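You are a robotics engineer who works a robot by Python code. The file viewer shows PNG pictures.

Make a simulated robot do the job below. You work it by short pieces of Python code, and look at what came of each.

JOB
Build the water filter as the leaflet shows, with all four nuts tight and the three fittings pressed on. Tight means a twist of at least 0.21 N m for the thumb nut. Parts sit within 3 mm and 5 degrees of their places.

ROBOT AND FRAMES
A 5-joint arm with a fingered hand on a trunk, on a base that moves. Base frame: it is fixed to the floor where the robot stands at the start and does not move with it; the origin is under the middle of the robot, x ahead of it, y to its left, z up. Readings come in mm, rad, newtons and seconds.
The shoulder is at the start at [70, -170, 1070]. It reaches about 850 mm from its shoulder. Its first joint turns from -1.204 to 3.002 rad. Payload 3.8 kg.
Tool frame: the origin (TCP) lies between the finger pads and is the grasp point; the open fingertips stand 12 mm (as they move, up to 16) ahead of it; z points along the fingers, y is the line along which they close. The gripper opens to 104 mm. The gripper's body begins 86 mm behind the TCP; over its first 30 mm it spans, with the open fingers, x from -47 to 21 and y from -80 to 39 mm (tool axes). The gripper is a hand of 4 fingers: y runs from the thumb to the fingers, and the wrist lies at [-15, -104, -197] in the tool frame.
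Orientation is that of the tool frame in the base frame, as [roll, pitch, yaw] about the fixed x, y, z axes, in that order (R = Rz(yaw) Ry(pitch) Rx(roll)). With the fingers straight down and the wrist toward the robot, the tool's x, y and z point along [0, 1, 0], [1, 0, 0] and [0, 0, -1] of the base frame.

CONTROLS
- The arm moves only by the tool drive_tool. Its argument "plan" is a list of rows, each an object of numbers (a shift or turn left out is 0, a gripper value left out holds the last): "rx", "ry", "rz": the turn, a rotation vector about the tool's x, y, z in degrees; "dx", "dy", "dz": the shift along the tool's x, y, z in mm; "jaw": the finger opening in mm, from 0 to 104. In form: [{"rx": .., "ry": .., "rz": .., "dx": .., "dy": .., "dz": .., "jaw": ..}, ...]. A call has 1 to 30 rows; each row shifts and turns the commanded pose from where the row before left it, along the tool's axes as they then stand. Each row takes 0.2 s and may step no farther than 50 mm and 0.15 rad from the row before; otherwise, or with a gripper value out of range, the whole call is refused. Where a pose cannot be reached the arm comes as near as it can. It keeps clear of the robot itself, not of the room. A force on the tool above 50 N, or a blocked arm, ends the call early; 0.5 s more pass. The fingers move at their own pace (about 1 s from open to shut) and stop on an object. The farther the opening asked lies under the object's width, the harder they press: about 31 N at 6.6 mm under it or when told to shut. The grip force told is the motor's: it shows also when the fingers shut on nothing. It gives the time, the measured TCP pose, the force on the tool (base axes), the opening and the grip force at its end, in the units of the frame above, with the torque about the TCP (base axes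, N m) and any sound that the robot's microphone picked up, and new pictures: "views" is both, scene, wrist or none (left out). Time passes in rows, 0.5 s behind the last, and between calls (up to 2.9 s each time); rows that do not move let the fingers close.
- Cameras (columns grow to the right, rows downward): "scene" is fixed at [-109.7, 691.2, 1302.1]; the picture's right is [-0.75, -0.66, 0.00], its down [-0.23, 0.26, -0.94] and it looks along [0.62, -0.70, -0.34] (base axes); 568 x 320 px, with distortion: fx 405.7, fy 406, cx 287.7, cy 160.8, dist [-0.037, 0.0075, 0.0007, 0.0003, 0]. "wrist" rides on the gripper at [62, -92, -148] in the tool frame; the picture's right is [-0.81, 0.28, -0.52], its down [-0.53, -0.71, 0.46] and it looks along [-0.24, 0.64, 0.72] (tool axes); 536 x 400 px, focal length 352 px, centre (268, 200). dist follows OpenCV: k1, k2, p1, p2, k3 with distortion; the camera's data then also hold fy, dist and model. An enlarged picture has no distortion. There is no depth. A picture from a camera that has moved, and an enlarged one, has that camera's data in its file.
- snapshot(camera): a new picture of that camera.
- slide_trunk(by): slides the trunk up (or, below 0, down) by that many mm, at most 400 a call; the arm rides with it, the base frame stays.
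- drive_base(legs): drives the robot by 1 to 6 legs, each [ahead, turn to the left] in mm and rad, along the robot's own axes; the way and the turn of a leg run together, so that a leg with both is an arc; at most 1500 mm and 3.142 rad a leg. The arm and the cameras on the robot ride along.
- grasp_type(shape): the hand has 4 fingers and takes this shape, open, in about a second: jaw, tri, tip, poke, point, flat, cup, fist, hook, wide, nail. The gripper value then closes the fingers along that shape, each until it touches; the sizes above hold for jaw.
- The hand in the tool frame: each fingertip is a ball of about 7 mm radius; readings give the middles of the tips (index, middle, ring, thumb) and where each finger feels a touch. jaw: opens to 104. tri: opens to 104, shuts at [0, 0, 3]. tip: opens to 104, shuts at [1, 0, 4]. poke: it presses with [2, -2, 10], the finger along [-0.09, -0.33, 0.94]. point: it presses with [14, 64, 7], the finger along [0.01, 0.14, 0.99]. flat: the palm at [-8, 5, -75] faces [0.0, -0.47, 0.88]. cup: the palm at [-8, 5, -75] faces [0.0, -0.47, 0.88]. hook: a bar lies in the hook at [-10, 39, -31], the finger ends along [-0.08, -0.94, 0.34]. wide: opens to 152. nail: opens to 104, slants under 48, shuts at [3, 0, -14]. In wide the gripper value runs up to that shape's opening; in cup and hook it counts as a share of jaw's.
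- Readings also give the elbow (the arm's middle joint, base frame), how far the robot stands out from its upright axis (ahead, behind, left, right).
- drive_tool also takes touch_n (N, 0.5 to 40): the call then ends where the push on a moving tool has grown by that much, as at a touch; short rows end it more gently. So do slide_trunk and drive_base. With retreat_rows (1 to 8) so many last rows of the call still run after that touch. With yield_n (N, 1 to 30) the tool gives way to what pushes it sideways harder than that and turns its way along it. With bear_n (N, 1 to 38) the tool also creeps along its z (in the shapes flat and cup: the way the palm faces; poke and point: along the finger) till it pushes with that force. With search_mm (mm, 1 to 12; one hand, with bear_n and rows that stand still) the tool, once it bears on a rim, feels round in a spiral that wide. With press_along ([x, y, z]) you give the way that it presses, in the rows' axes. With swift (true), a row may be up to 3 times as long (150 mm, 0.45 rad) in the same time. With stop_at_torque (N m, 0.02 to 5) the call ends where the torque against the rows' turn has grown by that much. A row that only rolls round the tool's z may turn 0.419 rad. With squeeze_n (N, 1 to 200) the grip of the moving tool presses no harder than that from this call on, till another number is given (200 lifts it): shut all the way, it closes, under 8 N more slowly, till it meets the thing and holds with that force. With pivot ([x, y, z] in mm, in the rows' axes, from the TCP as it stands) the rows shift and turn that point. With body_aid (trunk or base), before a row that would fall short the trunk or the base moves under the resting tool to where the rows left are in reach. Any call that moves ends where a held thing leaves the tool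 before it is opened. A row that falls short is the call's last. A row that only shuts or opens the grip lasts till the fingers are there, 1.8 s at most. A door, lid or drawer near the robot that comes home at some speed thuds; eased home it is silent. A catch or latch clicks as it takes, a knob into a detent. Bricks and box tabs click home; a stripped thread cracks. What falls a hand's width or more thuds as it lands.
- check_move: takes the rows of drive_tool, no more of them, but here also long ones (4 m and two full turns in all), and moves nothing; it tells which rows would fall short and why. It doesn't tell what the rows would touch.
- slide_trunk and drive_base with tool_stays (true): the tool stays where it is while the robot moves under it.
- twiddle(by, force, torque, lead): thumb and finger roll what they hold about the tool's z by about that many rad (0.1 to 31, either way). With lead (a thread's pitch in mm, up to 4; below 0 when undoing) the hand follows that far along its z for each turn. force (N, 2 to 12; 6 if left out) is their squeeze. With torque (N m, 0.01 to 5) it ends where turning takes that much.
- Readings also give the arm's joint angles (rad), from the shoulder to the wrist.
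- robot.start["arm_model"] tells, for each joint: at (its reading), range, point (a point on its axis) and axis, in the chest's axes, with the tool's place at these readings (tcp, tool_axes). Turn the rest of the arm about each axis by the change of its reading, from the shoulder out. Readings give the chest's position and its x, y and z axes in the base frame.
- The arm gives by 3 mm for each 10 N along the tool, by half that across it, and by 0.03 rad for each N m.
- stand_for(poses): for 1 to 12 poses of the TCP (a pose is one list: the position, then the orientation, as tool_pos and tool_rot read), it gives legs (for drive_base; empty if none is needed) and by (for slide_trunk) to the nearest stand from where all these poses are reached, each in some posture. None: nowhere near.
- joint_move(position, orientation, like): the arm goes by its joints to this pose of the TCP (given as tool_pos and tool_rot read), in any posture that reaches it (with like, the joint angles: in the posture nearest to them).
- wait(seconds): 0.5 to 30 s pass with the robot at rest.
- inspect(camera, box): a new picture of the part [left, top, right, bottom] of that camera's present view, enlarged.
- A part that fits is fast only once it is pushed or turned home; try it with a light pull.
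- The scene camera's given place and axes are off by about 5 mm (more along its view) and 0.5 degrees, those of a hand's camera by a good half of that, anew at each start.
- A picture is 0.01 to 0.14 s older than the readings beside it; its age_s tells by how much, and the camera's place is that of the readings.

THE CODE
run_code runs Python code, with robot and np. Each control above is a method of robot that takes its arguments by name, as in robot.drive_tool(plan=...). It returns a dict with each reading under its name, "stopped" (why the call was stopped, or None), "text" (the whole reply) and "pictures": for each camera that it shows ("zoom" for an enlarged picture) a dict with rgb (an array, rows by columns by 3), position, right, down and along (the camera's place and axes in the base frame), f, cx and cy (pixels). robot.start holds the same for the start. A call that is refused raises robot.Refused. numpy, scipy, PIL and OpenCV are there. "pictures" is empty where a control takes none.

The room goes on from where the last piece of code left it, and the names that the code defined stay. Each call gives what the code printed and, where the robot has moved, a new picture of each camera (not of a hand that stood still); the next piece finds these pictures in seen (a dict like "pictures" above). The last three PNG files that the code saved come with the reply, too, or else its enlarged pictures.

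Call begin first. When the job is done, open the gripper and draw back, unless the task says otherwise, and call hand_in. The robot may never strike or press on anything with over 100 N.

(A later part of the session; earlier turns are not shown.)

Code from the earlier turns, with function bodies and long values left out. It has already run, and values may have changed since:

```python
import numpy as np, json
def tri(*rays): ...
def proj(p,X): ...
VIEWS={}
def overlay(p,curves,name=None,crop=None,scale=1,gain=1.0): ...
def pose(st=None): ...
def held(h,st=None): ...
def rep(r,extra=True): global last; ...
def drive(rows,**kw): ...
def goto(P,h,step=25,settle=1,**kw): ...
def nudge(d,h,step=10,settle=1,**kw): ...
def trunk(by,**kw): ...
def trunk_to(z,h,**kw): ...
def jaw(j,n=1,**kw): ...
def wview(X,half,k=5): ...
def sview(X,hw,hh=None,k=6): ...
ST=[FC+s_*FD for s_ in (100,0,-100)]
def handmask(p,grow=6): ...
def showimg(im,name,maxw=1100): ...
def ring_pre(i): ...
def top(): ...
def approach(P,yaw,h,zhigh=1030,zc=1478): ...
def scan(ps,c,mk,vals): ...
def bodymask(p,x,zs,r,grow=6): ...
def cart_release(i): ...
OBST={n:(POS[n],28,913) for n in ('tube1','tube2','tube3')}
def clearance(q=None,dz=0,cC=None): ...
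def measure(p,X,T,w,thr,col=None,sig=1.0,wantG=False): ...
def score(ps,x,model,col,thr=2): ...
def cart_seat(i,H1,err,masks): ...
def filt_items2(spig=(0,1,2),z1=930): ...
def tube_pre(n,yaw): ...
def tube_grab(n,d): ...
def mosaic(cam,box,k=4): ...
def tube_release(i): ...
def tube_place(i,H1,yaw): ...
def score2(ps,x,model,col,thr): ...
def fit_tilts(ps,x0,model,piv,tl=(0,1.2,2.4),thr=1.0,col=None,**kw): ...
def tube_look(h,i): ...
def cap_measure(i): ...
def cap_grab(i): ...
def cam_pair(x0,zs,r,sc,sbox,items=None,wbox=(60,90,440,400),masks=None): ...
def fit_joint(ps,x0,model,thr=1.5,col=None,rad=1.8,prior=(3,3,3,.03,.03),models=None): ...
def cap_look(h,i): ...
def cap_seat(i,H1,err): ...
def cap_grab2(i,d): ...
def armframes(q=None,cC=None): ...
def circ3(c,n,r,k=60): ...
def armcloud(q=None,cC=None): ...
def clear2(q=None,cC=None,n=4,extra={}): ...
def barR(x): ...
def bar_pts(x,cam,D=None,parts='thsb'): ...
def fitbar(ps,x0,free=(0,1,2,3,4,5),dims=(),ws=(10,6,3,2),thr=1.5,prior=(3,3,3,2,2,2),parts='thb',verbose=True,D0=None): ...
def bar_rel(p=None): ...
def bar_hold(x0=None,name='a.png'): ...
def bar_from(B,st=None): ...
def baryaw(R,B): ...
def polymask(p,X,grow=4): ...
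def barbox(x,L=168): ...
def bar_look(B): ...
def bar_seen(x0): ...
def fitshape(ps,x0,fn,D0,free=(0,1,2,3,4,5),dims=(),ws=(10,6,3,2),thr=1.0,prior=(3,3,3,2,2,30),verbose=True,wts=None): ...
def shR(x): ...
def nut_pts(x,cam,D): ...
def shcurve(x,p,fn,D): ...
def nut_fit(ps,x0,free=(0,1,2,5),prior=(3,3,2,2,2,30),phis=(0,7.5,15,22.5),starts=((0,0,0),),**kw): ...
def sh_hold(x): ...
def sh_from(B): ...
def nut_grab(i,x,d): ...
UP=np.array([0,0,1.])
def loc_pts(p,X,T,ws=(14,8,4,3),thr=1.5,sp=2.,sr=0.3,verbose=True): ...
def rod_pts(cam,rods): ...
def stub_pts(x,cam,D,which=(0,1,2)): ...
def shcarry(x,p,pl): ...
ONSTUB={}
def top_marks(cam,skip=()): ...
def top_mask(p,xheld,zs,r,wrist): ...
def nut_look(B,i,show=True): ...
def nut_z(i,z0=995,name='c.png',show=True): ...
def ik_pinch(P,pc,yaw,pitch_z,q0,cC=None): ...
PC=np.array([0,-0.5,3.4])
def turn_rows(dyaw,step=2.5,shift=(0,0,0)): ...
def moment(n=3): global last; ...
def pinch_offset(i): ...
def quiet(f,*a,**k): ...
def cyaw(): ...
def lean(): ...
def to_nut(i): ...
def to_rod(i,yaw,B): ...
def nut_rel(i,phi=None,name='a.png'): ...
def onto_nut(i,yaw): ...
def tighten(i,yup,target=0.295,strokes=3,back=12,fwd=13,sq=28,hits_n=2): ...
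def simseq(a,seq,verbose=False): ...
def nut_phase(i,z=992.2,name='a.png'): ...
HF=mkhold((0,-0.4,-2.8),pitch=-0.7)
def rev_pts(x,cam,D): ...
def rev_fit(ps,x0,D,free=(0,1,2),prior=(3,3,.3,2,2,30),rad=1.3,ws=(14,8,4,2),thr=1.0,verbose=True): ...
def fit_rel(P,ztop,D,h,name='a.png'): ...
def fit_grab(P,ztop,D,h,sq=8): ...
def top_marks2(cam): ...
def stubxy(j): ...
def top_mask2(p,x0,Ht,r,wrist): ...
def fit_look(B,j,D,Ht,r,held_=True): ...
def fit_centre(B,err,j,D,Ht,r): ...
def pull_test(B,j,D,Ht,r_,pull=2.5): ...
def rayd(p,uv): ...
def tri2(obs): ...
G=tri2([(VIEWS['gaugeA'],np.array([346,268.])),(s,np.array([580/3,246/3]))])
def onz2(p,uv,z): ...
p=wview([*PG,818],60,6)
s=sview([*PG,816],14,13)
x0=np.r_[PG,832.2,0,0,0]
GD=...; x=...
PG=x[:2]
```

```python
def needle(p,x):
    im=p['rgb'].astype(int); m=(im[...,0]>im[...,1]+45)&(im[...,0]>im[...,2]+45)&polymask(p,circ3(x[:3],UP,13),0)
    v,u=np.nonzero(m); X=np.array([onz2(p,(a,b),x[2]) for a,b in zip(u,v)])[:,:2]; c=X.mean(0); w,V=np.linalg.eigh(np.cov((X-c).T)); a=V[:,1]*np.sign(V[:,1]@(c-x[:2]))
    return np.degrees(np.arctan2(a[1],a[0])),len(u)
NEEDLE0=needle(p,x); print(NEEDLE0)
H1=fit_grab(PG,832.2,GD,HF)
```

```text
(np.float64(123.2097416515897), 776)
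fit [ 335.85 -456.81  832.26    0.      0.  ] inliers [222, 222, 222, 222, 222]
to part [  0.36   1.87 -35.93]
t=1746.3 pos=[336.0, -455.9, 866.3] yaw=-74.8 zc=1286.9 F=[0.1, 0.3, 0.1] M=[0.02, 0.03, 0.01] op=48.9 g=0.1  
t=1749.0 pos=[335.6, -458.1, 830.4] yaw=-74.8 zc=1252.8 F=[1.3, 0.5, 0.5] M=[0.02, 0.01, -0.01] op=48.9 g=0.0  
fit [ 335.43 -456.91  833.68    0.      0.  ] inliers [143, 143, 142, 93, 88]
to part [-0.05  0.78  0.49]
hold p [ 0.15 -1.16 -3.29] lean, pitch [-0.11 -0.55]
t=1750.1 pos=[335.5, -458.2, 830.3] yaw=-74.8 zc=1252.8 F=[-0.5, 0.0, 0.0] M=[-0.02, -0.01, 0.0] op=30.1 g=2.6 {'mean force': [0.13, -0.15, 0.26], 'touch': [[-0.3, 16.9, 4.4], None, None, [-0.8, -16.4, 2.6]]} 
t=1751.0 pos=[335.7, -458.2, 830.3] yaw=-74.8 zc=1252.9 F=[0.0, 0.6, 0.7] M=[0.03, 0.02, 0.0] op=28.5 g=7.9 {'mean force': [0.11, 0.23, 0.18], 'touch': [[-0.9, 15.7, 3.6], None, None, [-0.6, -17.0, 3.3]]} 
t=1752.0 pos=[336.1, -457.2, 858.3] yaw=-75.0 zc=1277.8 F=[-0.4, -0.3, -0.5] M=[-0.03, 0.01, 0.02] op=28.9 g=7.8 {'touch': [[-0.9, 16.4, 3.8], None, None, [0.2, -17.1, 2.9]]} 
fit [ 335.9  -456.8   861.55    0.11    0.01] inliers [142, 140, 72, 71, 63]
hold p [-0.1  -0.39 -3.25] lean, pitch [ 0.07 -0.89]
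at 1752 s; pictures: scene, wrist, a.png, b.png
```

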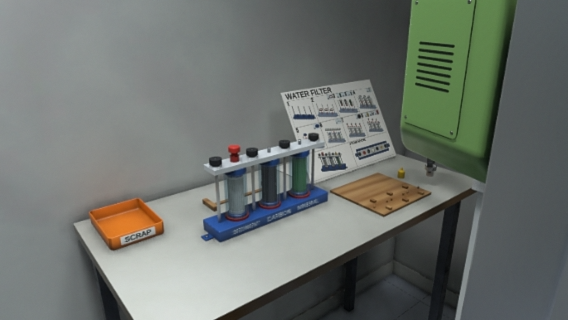

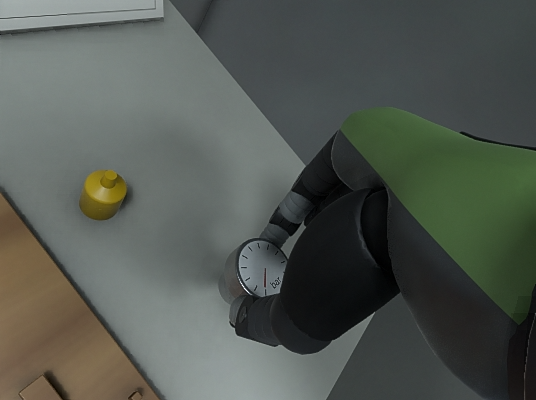

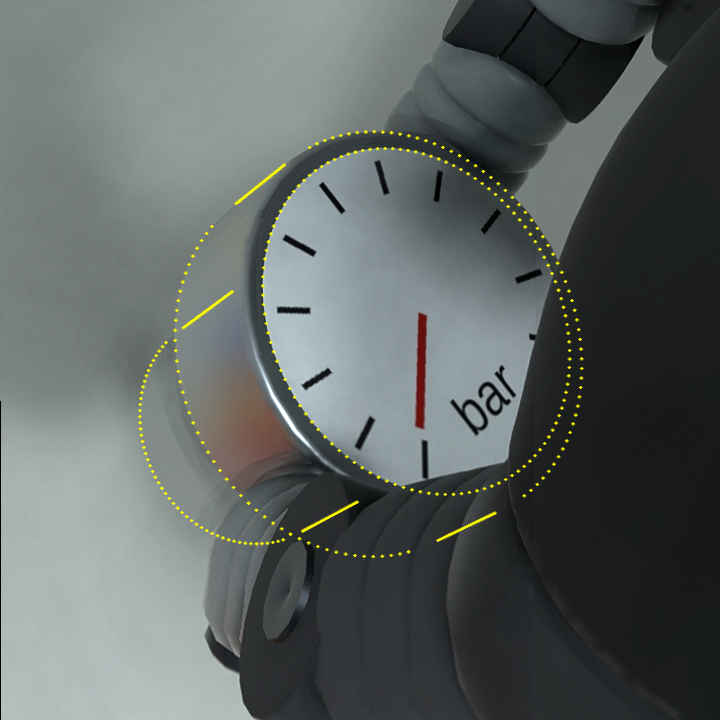

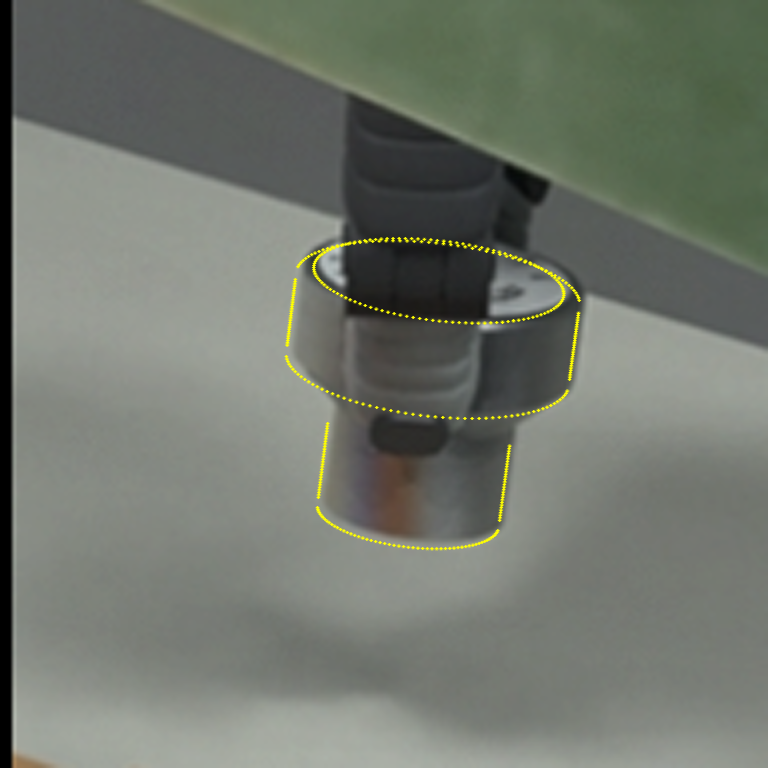

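```python
top()
nudge([0,0,1062-held(H1)[2]],H1)
goto([310,-335,1062],H1)
approach(stubxy(1),-15,H1,zhigh=1062)
trunk_to(974+13+7+32,H1,touch_n=2)
H1,err=fit_look(H1,1,GD,32.2,17)
H1,err=fit_centre(H1,err,1,GD,32.2,17)
```

```text
t=1754.9 pos=[336.3, -458.1, 1059.9] yaw=-75.0 zc=1479.1 F=[0.2, -0.6, -1.1] M=[0.03, -0.01, -0.02] op=28.9 g=7.5 {'touch': [[-0.8, 16.4, 4.3], None, None, [1.8, -16.7, 3.2]]} 
t=1755.5 pos=[335.1, -457.4, 1057.4] yaw=-74.8 zc=1479.1 F=[-0.1, 0.2, -0.3] M=[0.0, -0.01, -0.01] op=28.4 g=7.6 {'touch': [[-0.3, 16.6, 4.3], None, None, [0.1, -17.8, 3.7]]} 
t=1757.5 pos=[309.7, -334.0, 1058.4] yaw=-60.7 zc=1480.1 F=[-0.5, -0.3, -0.1] M=[-0.01, -0.03, 0.01] op=28.4 g=8.3 {'touch': [[-0.4, 17.7, 4.0], None, None, [0.5, -16.7, 2.9]]} 
heading 16.6 [ 0.08   0.371  1.931 -1.456  0.628] 0.0
t=1761.4 pos=[562.2, -14.2, 1058.2] yaw=-20.2 zc=1479.8 F=[-0.3, -0.4, -0.5] M=[0.01, 0.02, -0.02] op=29.4 g=8.6 {'mean force': [0.26, 0.15, -0.43], 'touch': [[0.0, 15.6, 5.0], None, None, [0.6, -16.8, 2.9]]} 
  base [0.3, 167.4, 0.287] heading 16.1
t=1762.4 pos=[565.3, 9.3, 1058.6] yaw=-14.5 zc=1479.8 F=[0.6, 0.7, -0.4] M=[0.01, 0.0, 0.01] op=29.4 g=8.8 {'touch': [[-0.5, 15.4, 4.0], None, None, [1.8, -17.4, 3.2]]} 
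t=1765.2 pos=[564.6, 9.9, 1024.0] yaw=-14.5 zc=1446.1 F=[0.0, -0.1, -0.5] M=[-0.03, -0.01, 0.0] op=29.7 g=8.0 {'touch': [[0.1, 16.1, 3.2], None, None, [0.7, -17.2, 2.7]]} 
loc [-0.39 -1.1  -0.64  3.69 -0.08  1.87] inl 270 / 340 sd [0.09 0.17 0.18 0.83 0.31 0.38]
loc [ 0.23 -0.04 -0.13 -0.   -0.    0.  ] inl 554 / 604 sd [0.32 0.34 0.16 0.03 0.02 0.03]
fit [ 563.9     9.71 1026.3     0.47   -0.09] inliers [402, 400, 400, 366, 360]
hold p [ 0.11 -0.47 -3.25] lean, pitch [ 0.33 -0.88]
foot to stub [0.45 1.12] foot over bar 20.11 tilt [ 0.5 -0.1]
t=1765.7 pos=[564.9, 10.5, 1023.5] yaw=-14.5 zc=1446.1 F=[-0.1, -1.7, -0.5] M=[-0.02, 0.03, -0.01] op=29.7 g=8.4 {'touch': [[0.7, 15.7, 4.1], None, None, [0.9, -17.3, 2.7]]} 
loc [-0.59 -0.89 -0.58  3.23 -0.07  2.87] inl 268 / 347 sd [0.09 0.17 0.18 0.83 0.24 0.39]
loc [ 0.23 -0.04 -0.13 -0.   -0.    0.  ] inl 547 / 598 sd [0.32 0.34 0.16 0.03 0.02 0.03]
fit [ 563.93   10.63 1026.19    0.23    0.35] inliers [374, 366, 357, 352, 331]
hold p [ 0.18 -0.63 -3.53] lean, pitch [-0.1  -1.25]
foot to stub [0.66 0.34] foot over bar 19.99 tilt [0.2 0.3]
t=1766.2 pos=[565.2, 11.0, 1021.5] yaw=-14.4 zc=1446.1 F=[-0.1, -1.2, -0.1] M=[0.02, 0.01, 0.0] op=29.7 g=8.3 {'touch': [[-0.2, 15.9, 3.6], None, None, [1.2, -16.5, 3.2]]} 
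loc [-1.5  -0.35  0.32  0.04 -8.72  1.81] inl 272 / 350 sd [0.29 0.05 0.1  0.17 1.44 0.29]
loc [ 0.23 -0.07 -0.13 -0.   -0.    0.  ] inl 538 / 583 sd [0.32 0.34 0.16 0.03 0.02 0.03]
fit [ 564.59   11.04 1025.78    0.49   -0.55] inliers [402, 399, 399, 385, 352]
hold p [ 0.13 -0.51 -3.32] lean, pitch [ 0.31 -0.91]
foot to stub [-0.5  -0.21] foot over bar 19.58 tilt [ 0.5 -0.6]
t=1766.7 pos=[565.2, 11.1, 1021.5] yaw=-14.4 zc=1446.0 F=[0.7, 0.2, -0.7] M=[0.0, 0.0, 0.02] op=29.7 g=7.5 {'touch': [[-0.1, 15.8, 4.3], None, None, [0.9, -16.7, 3.7]]} 
loc [-1.38 -0.33  0.28  0.04 -8.66  1.92] inl 275 / 346 sd [0.29 0.05 0.11 0.18 1.47 0.3 ]
loc [ 0.29 -0.12 -0.16 -0.    0.    0.  ] inl 537 / 581 sd [0.35 0.37 0.17 0.03 0.02 0.03]
fit [ 564.71   11.18 1025.75    0.48   -0.54] inliers [402, 402, 398, 398, 319]
hold p [ 0.14 -0.51 -3.34] lean, pitch [ 0.3  -0.91]
foot to stub [-0.61 -0.35] foot over bar 19.55 tilt [ 0.5 -0.5]
t=1767.2 pos=[565.8, 10.1, 1021.4] yaw=-14.5 zc=1446.0 F=[0.0, -0.4, 0.3] M=[0.01, 0.03, 0.0] op=29.7 g=8.3 {'touch': [[-0.1, 15.7, 3.8], None, None, [0.5, -16.5, 3.5]]} 
loc [-1.27 -1.01  1.    3.76 -0.05  4.88] inl 271 / 340 sd [0.07 0.15 0.16 0.73 0.2  0.38]
loc [ 0.26 -0.08 -0.14 -0.    0.    0.  ] inl 533 / 581 sd [0.33 0.36 0.17 0.03 0.02 0.03]
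fit [ 564.5    10.19 1025.26    0.55   -0.14] inliers [398, 393, 391, 386, 308]
hold p [ 0.09 -0.41 -3.17] lean, pitch [ 0.3 -0.9]
foot to stub [-0.18  0.6 ] foot over bar 19.06 tilt [ 0.5 -0.1]
t=1767.8 pos=[564.4, 11.8, 1022.5] yaw=-14.1 zc=1446.0 F=[-0.8, -0.7, -1.0] M=[-0.02, -0.01, 0.01] op=29.7 g=8.3 {'touch': [[-0.4, 15.7, 4.4], None, None, [1.1, -16.8, 2.6]]} 
loc [-0.59 -1.37  0.42  3.17 -5.32  3.78] inl 271 / 346 sd [0.28 0.16 0.21 0.8  1.41 0.41]
loc [ 0.26 -0.07 -0.14 -0.    0.    0.  ] inl 534 / 582 sd [0.33 0.35 0.16 0.03 0.02 0.03]
fit [ 564.47   11.34 1026.14    0.39   -0.53] inliers [399, 398, 395, 394, 306]
hold p [ 0.06 -0.37 -3.09] lean, pitch [ 0.31 -0.95]
foot to stub [-0.37 -0.46] foot over bar 19.94 tilt [ 0.4 -0.5]
at 1768 s; pictures: scene, wrist, a.png, b.png
```

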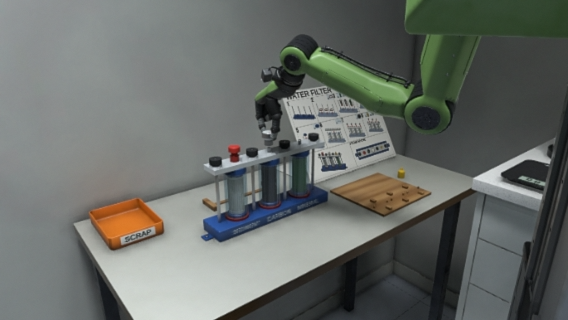

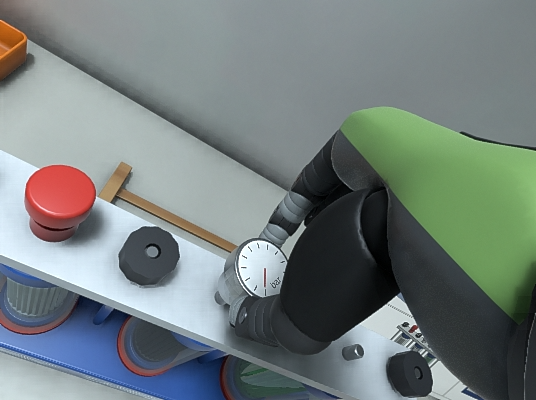

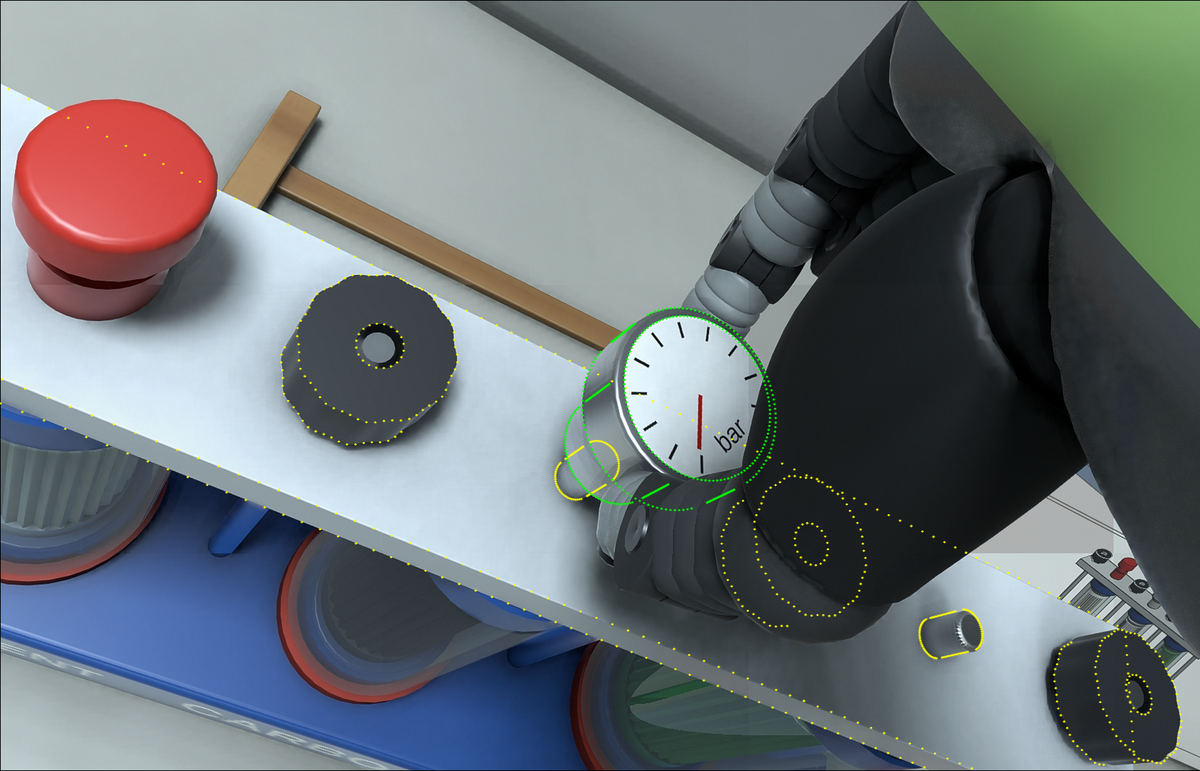

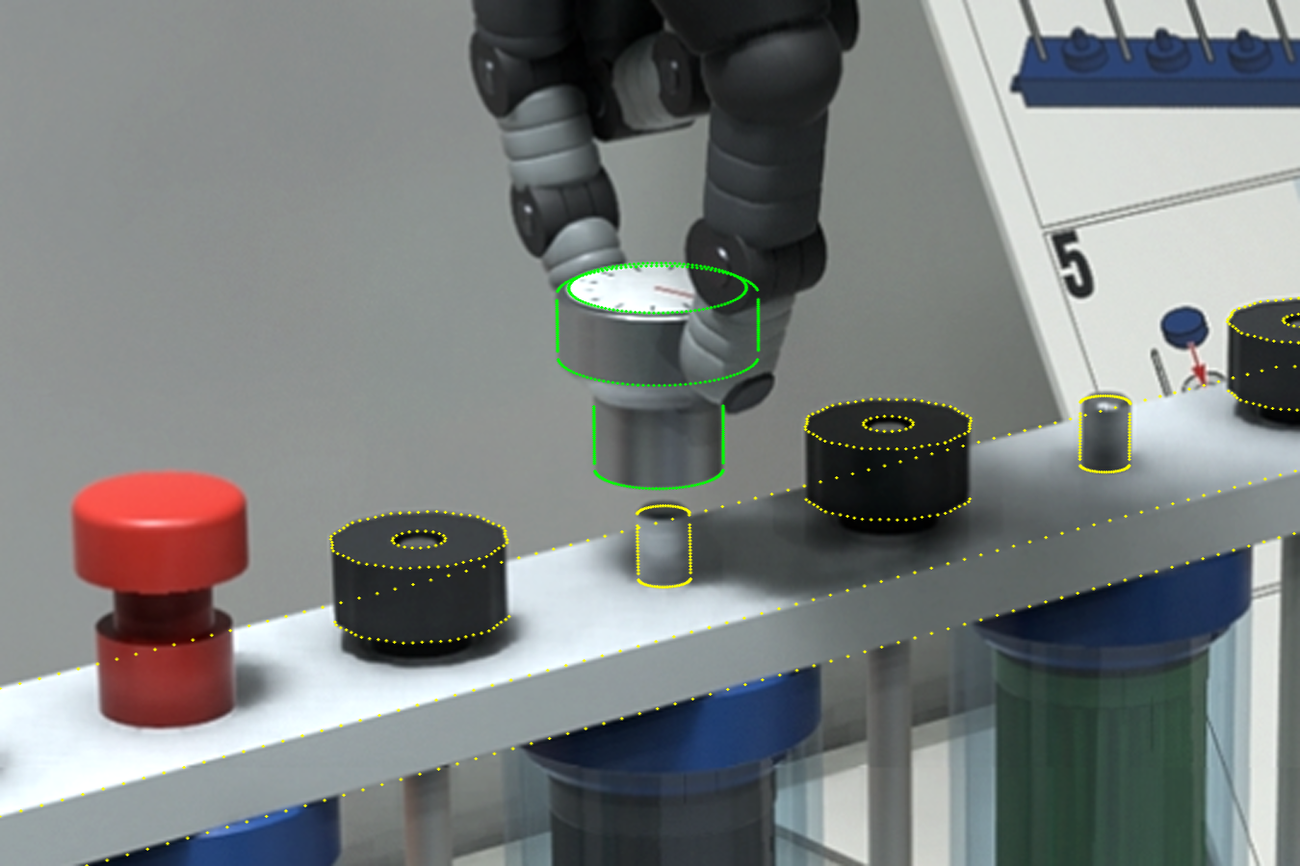

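```python
r=trunk(-err[2]+5,touch_n=2)
H1,err=fit_look(H1,1,GD,32.2,17)
```

```text
t=1769.3 pos=[565.5, 11.9, 1007.7] yaw=-14.1 zc=1432.3 F=[-1.3, -0.3, -0.1] M=[0.01, 0.03, 0.0] op=25.2 g=8.1 {'touch': [[0.0, 15.8, 3.5], None, None, [0.4, -16.8, 3.0]]} 
loc [-0.61 -2.27  0.43  5.6  -0.05  5.93] inl 285 / 332 sd [0.06 0.12 0.13 0.64 0.2  0.31]
loc [ 0.45 -0.16 -0.22 -0.    0.    0.  ] inl 474 / 513 sd [0.41 0.45 0.2  0.03 0.02 0.03]
fit [ 564.52   10.99 1009.26   -0.14    0.48] inliers [393, 392, 346, 304, 284]
hold p [-0.11 -0.82 -1.59] lean, pitch [-0.44 -1.31]
foot to stub [0.15 0.19] foot over bar 3.06 tilt [-0.1  0.5]
at 1769 s; pictures: scene, wrist, a.png, b.png
```

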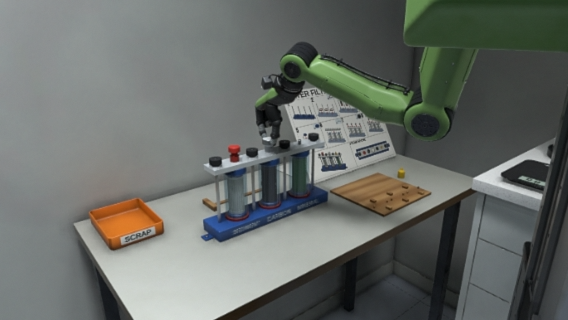

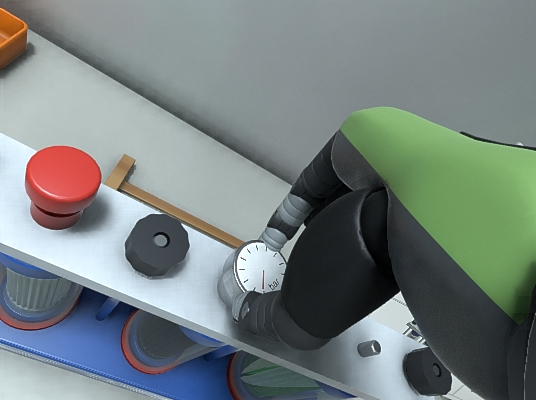

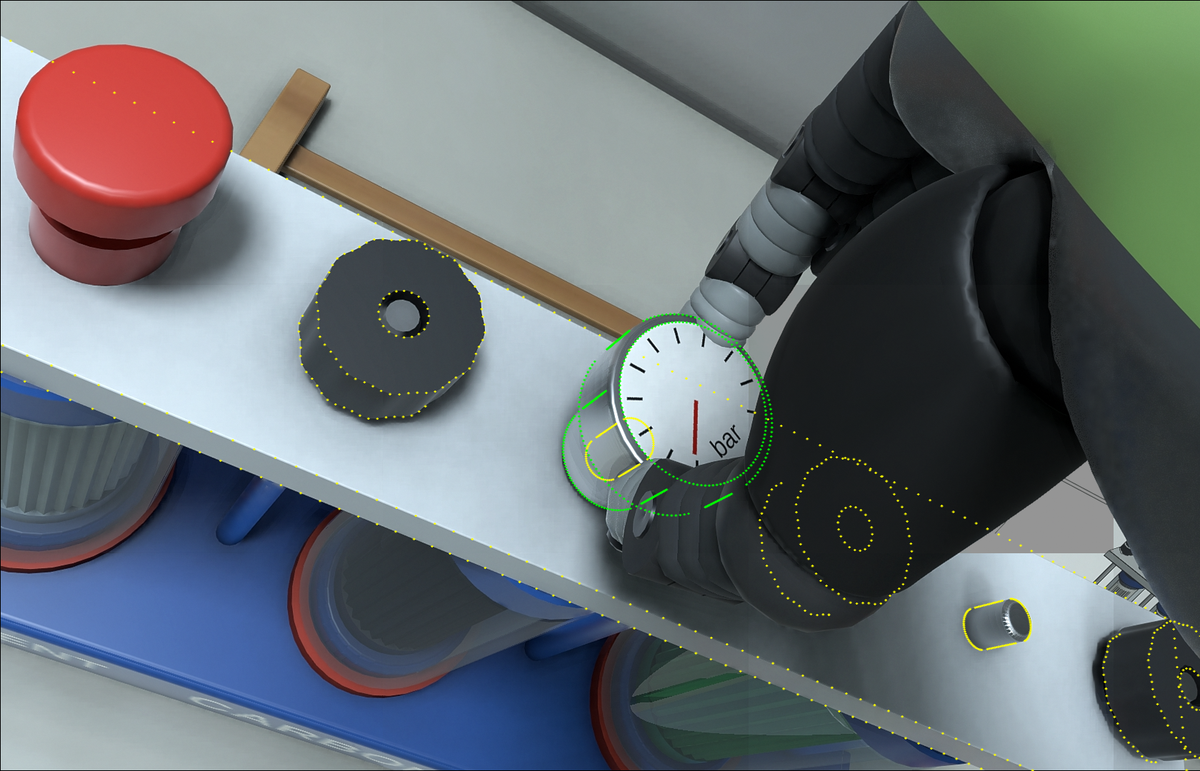

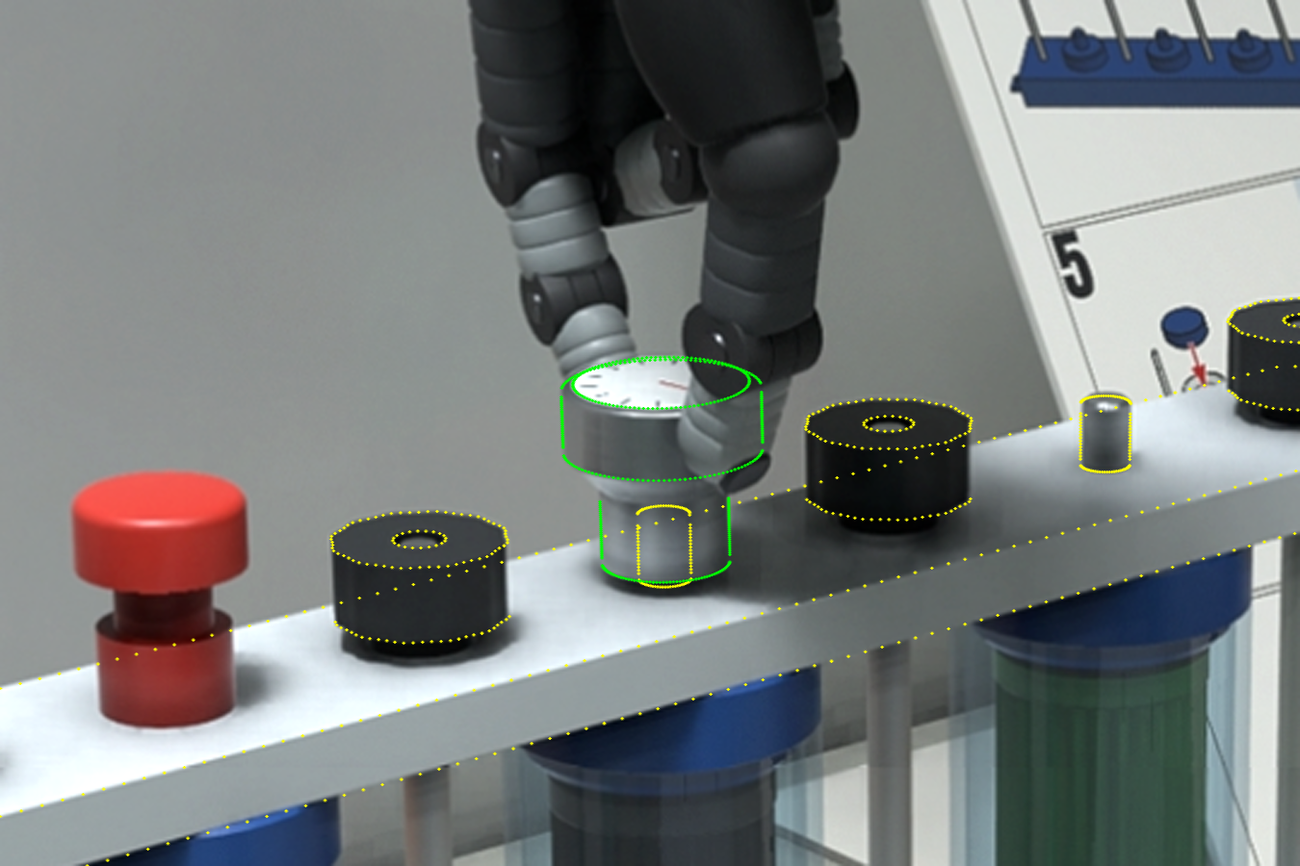

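```python
def gauge_seen(z):
    p=wview([*ST[1],z-10],60,6); p['mask']=handmask(p)
    x=rev_fit([p],np.r_[stubxy(1),z,0,0,0],GD,prior=(3,3,.3,2,2,30)); n=needle(p,x); print('needle',round(n[0],1),n[1],'in hand',(pose()[1].T@(x[:3]-pose()[0])).round(1))
    showimg(overlay(p,[shcurve(x,p,rev_pts,GD)],gain=1.0),'a.png',700); return x,n[0]%360
x,n=gauge_seen(1009.2)
r=rep(robot.twiddle(by=float(np.radians(n-NEEDLE0[0])),force=4))
x,n=gauge_seen(1009.2)
```

```text
fit [ 564.68   11.9  1009.15    0.      0.  ] inliers [145, 145, 145, 89, 64]
needle -177.1 939 in hand [-0.2 -0.8 -1.5]
t=1774.3 pos=[565.4, 11.7, 1007.5] yaw=-14.1 zc=1432.3 F=[-0.7, -0.6, 0.9] M=[-0.01, -0.01, -0.01] op=33.4 g=0.0 {'fingers rolled': 1.012, 'strokes': 2} 
fit [ 564.56   12.45 1006.76    0.      0.  ] inliers [175, 82, 69, 63, 56]
needle 89.8 968 in hand [ 0.5 -1.   0.7]
at 1774 s; pictures: scene, wrist, a.png
```

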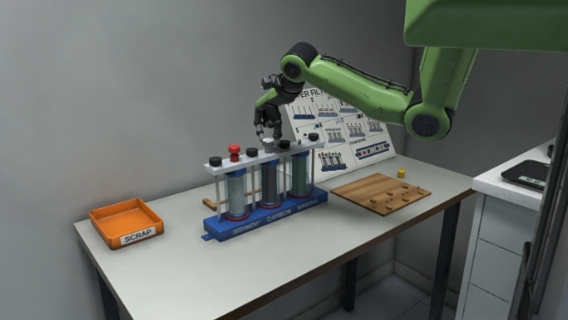

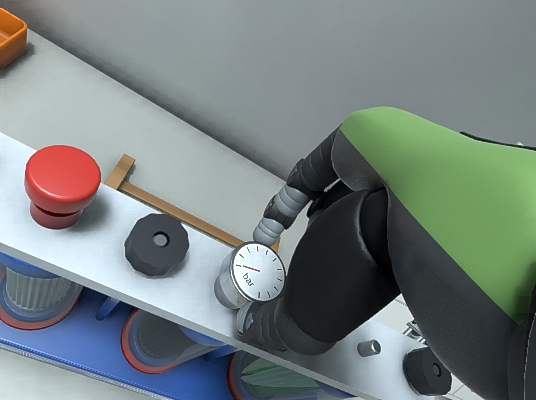

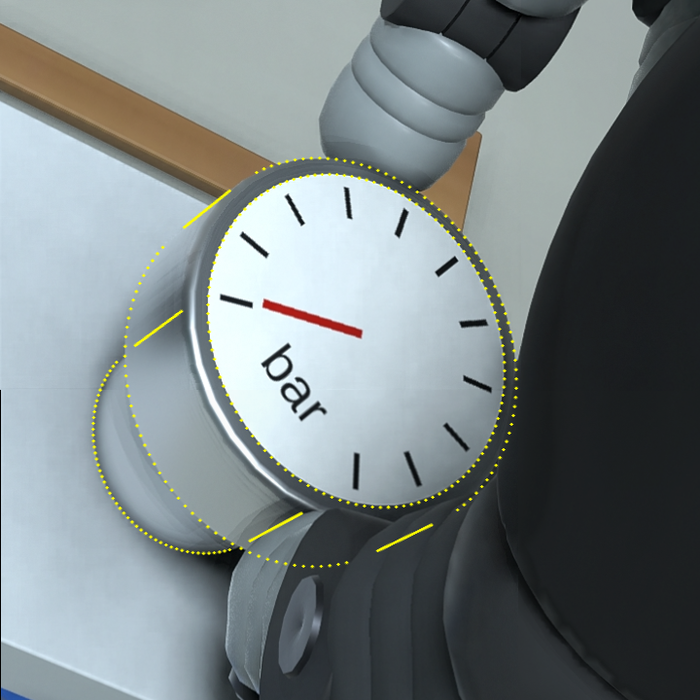

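```python
yup=cyaw()
quiet(jaw,46,n=2)
for s_ in range(3):
    x,n=gauge_seen(1006.6); need=NEEDLE0[0]-n; print('need',round(need,1))
    if abs(need)<2.5: break
    a=float(np.clip(need,-20,20)); t,R=pose(); d=x[:3]-[0,0,6.2]-(t+R@PC)
    quiet(drive,turn_rows(yup-a/2-cyaw(),step=4,shift=d*.9)+[{}])
    x,n=quiet(gauge_seen,1006.6); t,R=pose(); d=x[:3]-[0,0,6.2]-(t+R@PC); print('offset',d.round(1))
    if np.linalg.norm(d)>1: quiet(drive,turn_rows(0,shift=d*.85)+[{}])
    jaw(15,n=2,squeeze_n=4)
    drive(turn_rows(a,step=2.5)+[{}],stop_at_torque=0.12)
    jaw(46,n=2)
x,n=gauge_seen(1006.6)
drive(turn_rows(yup-cyaw(),step=4)+[{}])
x,n=gauge_seen(1006.6)
```

```text
fit [ 564.38   12.28 1006.65    0.      0.  ] inliers [188, 187, 183, 83, 69]
needle 79.8 967 in hand [ 0.2 -1.3  1. ]
need 43.4
offset [ 0.7 -0.4 -0.6]
t=1777.8 pos=[563.7, 12.4, 1005.2] yaw=-24.2 zc=1432.3 F=[0.5, -0.4, 0.4] M=[0.0, 0.02, 0.0] op=27.3 g=3.2 {'mean force': [0.44, -0.02, 0.33], 'touch': [[0.7, 16.6, 5.4], None, None, [0.2, -16.1, 2.7]]} 
t=1779.8 pos=[563.1, 11.9, 1004.9] yaw=-4.4 zc=1432.3 F=[0.4, -1.1, 0.9] M=[0.05, 0.03, 0.0] op=26.7 g=4.1 {'touch': [[0.6, 17.0, 4.7], None, None, [-0.1, -16.1, 2.9]]} 
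t=1781.2 pos=[563.2, 11.6, 1004.4] yaw=-4.5 zc=1432.3 F=[-0.1, 0.3, 0.2] M=[0.0, 0.0, 0.0] op=44.4 g=0.0 {'mean force': [0.06, -0.05, 0.36]} 
fit [ 563.34   10.79 1006.6     0.      0.  ] inliers [153, 153, 101, 67, 67]
needle 99.1 889 in hand [-1.   0.2 -2.1]
need 24.1
offset [ 0.5  0.3 -0.2]
t=1784.1 pos=[564.6, 10.5, 1004.0] yaw=-23.8 zc=1432.3 F=[0.8, -0.3, 0.6] M=[0.01, 0.01, -0.05] op=27.8 g=4.0 {'mean force': [0.78, -0.37, 0.31], 'touch': [[0.2, 14.6, 3.8], None, None, [-0.5, -18.6, 3.4]]} 
t=1786.2 pos=[565.9, 11.7, 1005.3] yaw=-4.0 zc=1432.3 F=[0.2, 0.7, 1.0] M=[0.0, 0.01, -0.01] op=28.1 g=3.0 {'touch': [[-0.6, 14.6, 4.2], None, None, [-0.1, -18.3, 2.9]]} 
t=1787.6 pos=[563.8, 11.1, 1004.1] yaw=-4.0 zc=1432.3 F=[0.0, 0.3, -0.5] M=[-0.05, -0.01, 0.0] op=46.1 g=0.0 {'mean force': [0.58, 0.04, -0.01]} 
fit [ 563.63   10.95 1006.66    0.      0.  ] inliers [149, 149, 148, 76, 70]
needle 117.8 896 in hand [-0.5 -0.1 -2.5]
need 5.4
offset [-0.1 -0.4  0.4]
t=1790.3 pos=[566.0, 12.1, 1004.1] yaw=-16.6 zc=1432.3 F=[-0.1, -0.1, 0.7] M=[-0.02, -0.01, 0.02] op=29.7 g=3.1 {'mean force': [0.04, -0.03, 0.45], 'touch': [[0.3, 16.4, 5.1], None, None, [-0.5, -17.8, 3.5]]} 
t=1791.2 pos=[565.9, 12.1, 1004.1] yaw=-11.2 zc=1432.3 F=[0.4, -0.2, -0.2] M=[-0.02, -0.01, 0.02] op=29.5 g=3.8 {'touch': [[1.3, 15.7, 3.6], None, None, [-1.0, -17.1, 3.3]]} 
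t=1792.6 pos=[565.1, 11.1, 1002.4] yaw=-11.2 zc=1432.3 F=[-0.4, 0.6, 0.3] M=[-0.01, 0.02, 0.03] op=45.1 g=0.0 {'mean force': [0.26, -0.25, 0.61]} 
fit [ 564.46   11.58 1006.35    0.      0.  ] inliers [142, 141, 98, 65, 61]
needle 123.4 975 in hand [ 0.2 -0.6 -4. ]
t=1793.1 pos=[565.5, 11.9, 1003.8] yaw=-13.7 zc=1432.3 F=[-0.3, 0.1, 0.1] M=[-0.03, 0.01, -0.03] op=44.9 g=0.1  
fit [ 564.52   11.8  1007.85    0.      0.  ] inliers [142, 142, 98, 71, 64]
needle 123.4 992 in hand [-0.3 -0.9 -4.1]
at 1793 s; pictures: scene, wrist, a.png
```

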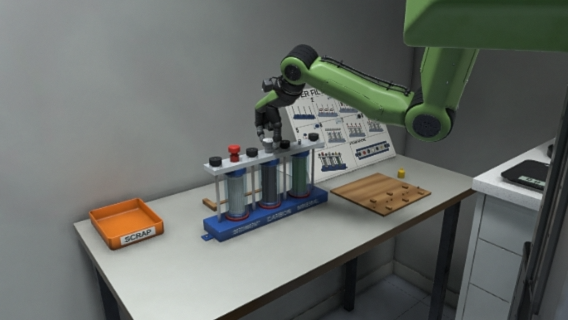

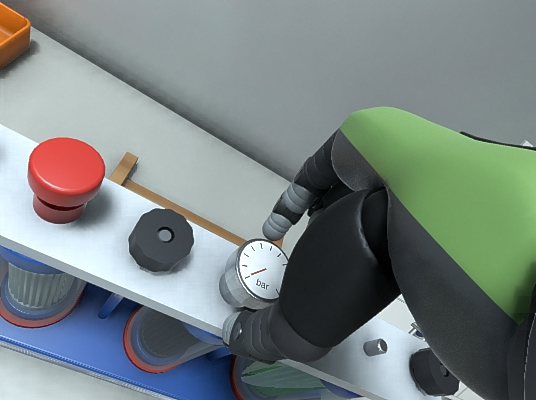

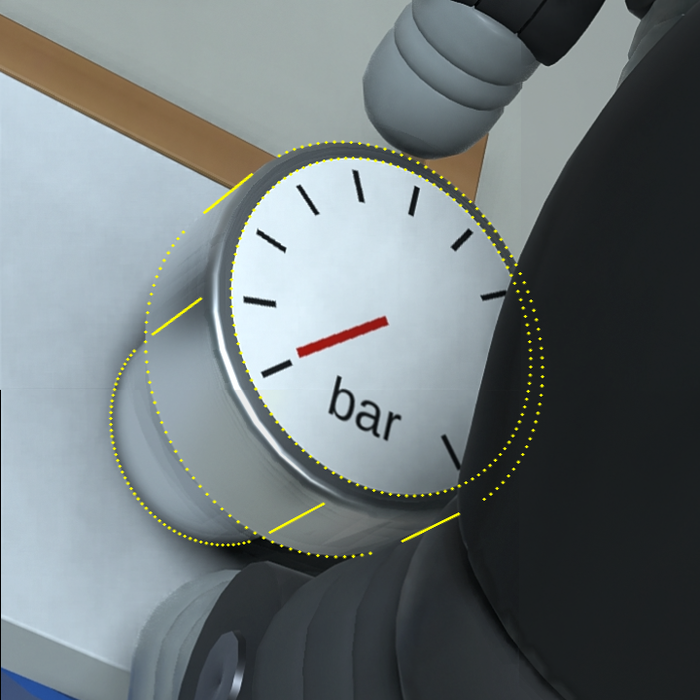

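```python
trunk(1.8)
x,n=gauge_seen(1006.6); H1=sh_hold(x)
jaw(12,n=2,squeeze_n=5); jaw(12,n=2,squeeze_n=20)
H1,err=fit_look(H1,1,GD,32.2,17)
def press(fmax=16,step=1.5):
    heard=[]
    for k in range(14):
        r=trunk(-step); heard+=[r['heard']] if 'heard' in r else []
        r=robot.wait(seconds=0.5); heard+=[r['heard']] if 'heard' in r else []
        globals()['last']=r; F=np.array(r['mean force'])
        if F[2]>fmax or np.hypot(*F[:2])>9: break
    print('pressed with',F,'heard',heard); return heard
press()
H1,err=fit_look(H1,1,GD,32.2,17)
```

```text
t=1793.6 pos=[565.3, 11.1, 1004.9] yaw=-13.9 zc=1432.3 F=[0.2, 0.7, 0.1] M=[0.01, 0.03, 0.02] op=45.3 g=0.0  
fit [ 564.59   11.04 1006.58    0.      0.  ] inliers [149, 148, 94, 78, 72]
needle 123.4 986 in hand [-0.2 -0.6 -1.7]
hold p [-0.23 -0.64 -1.69] lean, pitch [ 0.17 -1.18]
t=1794.9 pos=[565.8, 11.1, 1004.9] yaw=-13.7 zc=1432.3 F=[0.3, 1.3, -0.1] M=[-0.02, 0.0, 0.03] op=25.5 g=4.7 {'mean force': [0.27, -0.12, 0.38], 'touch': [[0.0, 16.3, 3.7], None, None, [-0.7, -17.8, 3.8]]} 
t=1795.8 pos=[565.6, 10.9, 1005.1] yaw=-13.9 zc=1432.3 F=[-0.3, -0.6, -0.6] M=[0.01, -0.02, 0.02] op=23.8 g=20.1 {'mean force': [0.12, -0.13, -0.11], 'touch': [[3.6, 15.8, 4.8], None, None, [-1.4, -17.3, 2.9]]} 
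loc [-1.09 -1.61  0.18  6.99 -0.06  7.38] inl 279 / 334 sd [0.07 0.12 0.13 0.64 0.21 0.31]
loc [ 0.43 -0.13 -0.24 -0.    0.    0.  ] inl 475 / 517 sd [0.39 0.43 0.2  0.03 0.02 0.03]
fit [ 564.64   11.01 1006.24    0.15    1.17] inliers [375, 330, 320, 284, 264]
hold p [ 0.03 -0.46 -1.53] lean, pitch [-0.35 -2.2 ]
foot to stub [0.41 0.  ] foot over bar 0.05 tilt [0.1 1.2]
t=1796.3 pos=[564.3, 11.0, 1004.0] yaw=-13.7 zc=1432.4 F=[0.6, -2.0, 1.1] M=[-0.03, -0.06, 0.0] op=23.8 g=20.2 {'touch': [[3.9, 16.0, 5.1], None, None, [-0.8, -17.2, 2.9]], 'heard': 'snap'} 
t=1797.4 pos=[564.0, 10.8, 1003.7] yaw=-13.6 zc=1429.2 F=[0.6, -4.8, 4.6] M=[-0.04, -0.09, 0.06] op=23.5 g=20.1 {'touch': [[4.1, 16.6, 5.2], None, None, [0.2, -16.0, 2.9]]} 
t=1798.3 pos=[564.1, 11.1, 1004.6] yaw=-13.3 zc=1430.1 F=[1.4, -4.9, 7.2] M=[-0.03, 0.01, 0.2] op=22.0 g=20.2 {'touch': [[1.4, 16.5, 5.3], None, None, [1.1, -17.7, 2.6]]} 
t=1799.3 pos=[563.9, 10.6, 1004.3] yaw=-13.3 zc=1426.0 F=[1.4, -5.1, 10.4] M=[-0.03, 0.02, 0.14] op=22.2 g=19.9 {'touch': [[0.4, 16.3, 4.1], None, None, [2.0, -17.7, 3.5]]} 
t=1800.3 pos=[564.0, 10.6, 1004.1] yaw=-13.6 zc=1426.2 F=[0.2, -6.1, 13.4] M=[0.01, 0.04, 0.05] op=21.9 g=19.9 {'touch': [[-0.3, 15.9, 3.5], None, None, [1.3, -17.4, 4.3]]} 
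t=1801.6 pos=[564.7, 11.2, 1004.1] yaw=-14.0 zc=1421.8 F=[-0.3, -4.1, 13.6] M=[0.0, 0.01, -0.04] op=23.6 g=19.9 {'touch': [[0.0, 16.8, 3.5], None, None, [0.9, -17.4, 2.8]]} 
t=1802.6 pos=[564.5, 11.4, 1003.6] yaw=-13.9 zc=1421.9 F=[0.6, -4.6, 14.6] M=[-0.04, -0.02, -0.01] op=23.4 g=20.4 {'touch': [[0.4, 16.0, 3.9], None, None, [1.2, -17.1, 3.1]]} 
t=1803.7 pos=[564.4, 11.7, 1003.3] yaw=-14.0 zc=1419.3 F=[1.1, -2.2, 18.3] M=[0.0, 0.01, -0.04] op=23.4 g=20.2 {'touch': [[1.1, 15.7, 4.3], None, None, [0.1, -17.6, 2.5]]} 
pressed with [ 0.47 -3.11 17.9 ] heard ['snap']
loc [ 0.04 -1.22  0.06  5.68 -0.05  4.27] inl 295 / 335 sd [0.07 0.12 0.12 0.65 0.18 0.33]
loc [ 0.33 -0.05 -0.15 -0.    0.    0.  ] inl 471 / 511 sd [0.35 0.38 0.17 0.03 0.02 0.03]
fit [ 564.51   11.   1006.17    0.27    0.03] inliers [346, 293, 265, 258, 225]
hold p [-0.79 -0.11 -3.27] lean, pitch [-0.12 -1.71]
foot to stub [-0.09 -0.06] foot over bar -0.03 tilt [0.3 0. ]
at 1804 s; pictures: scene, wrist, a.png, b.png
```

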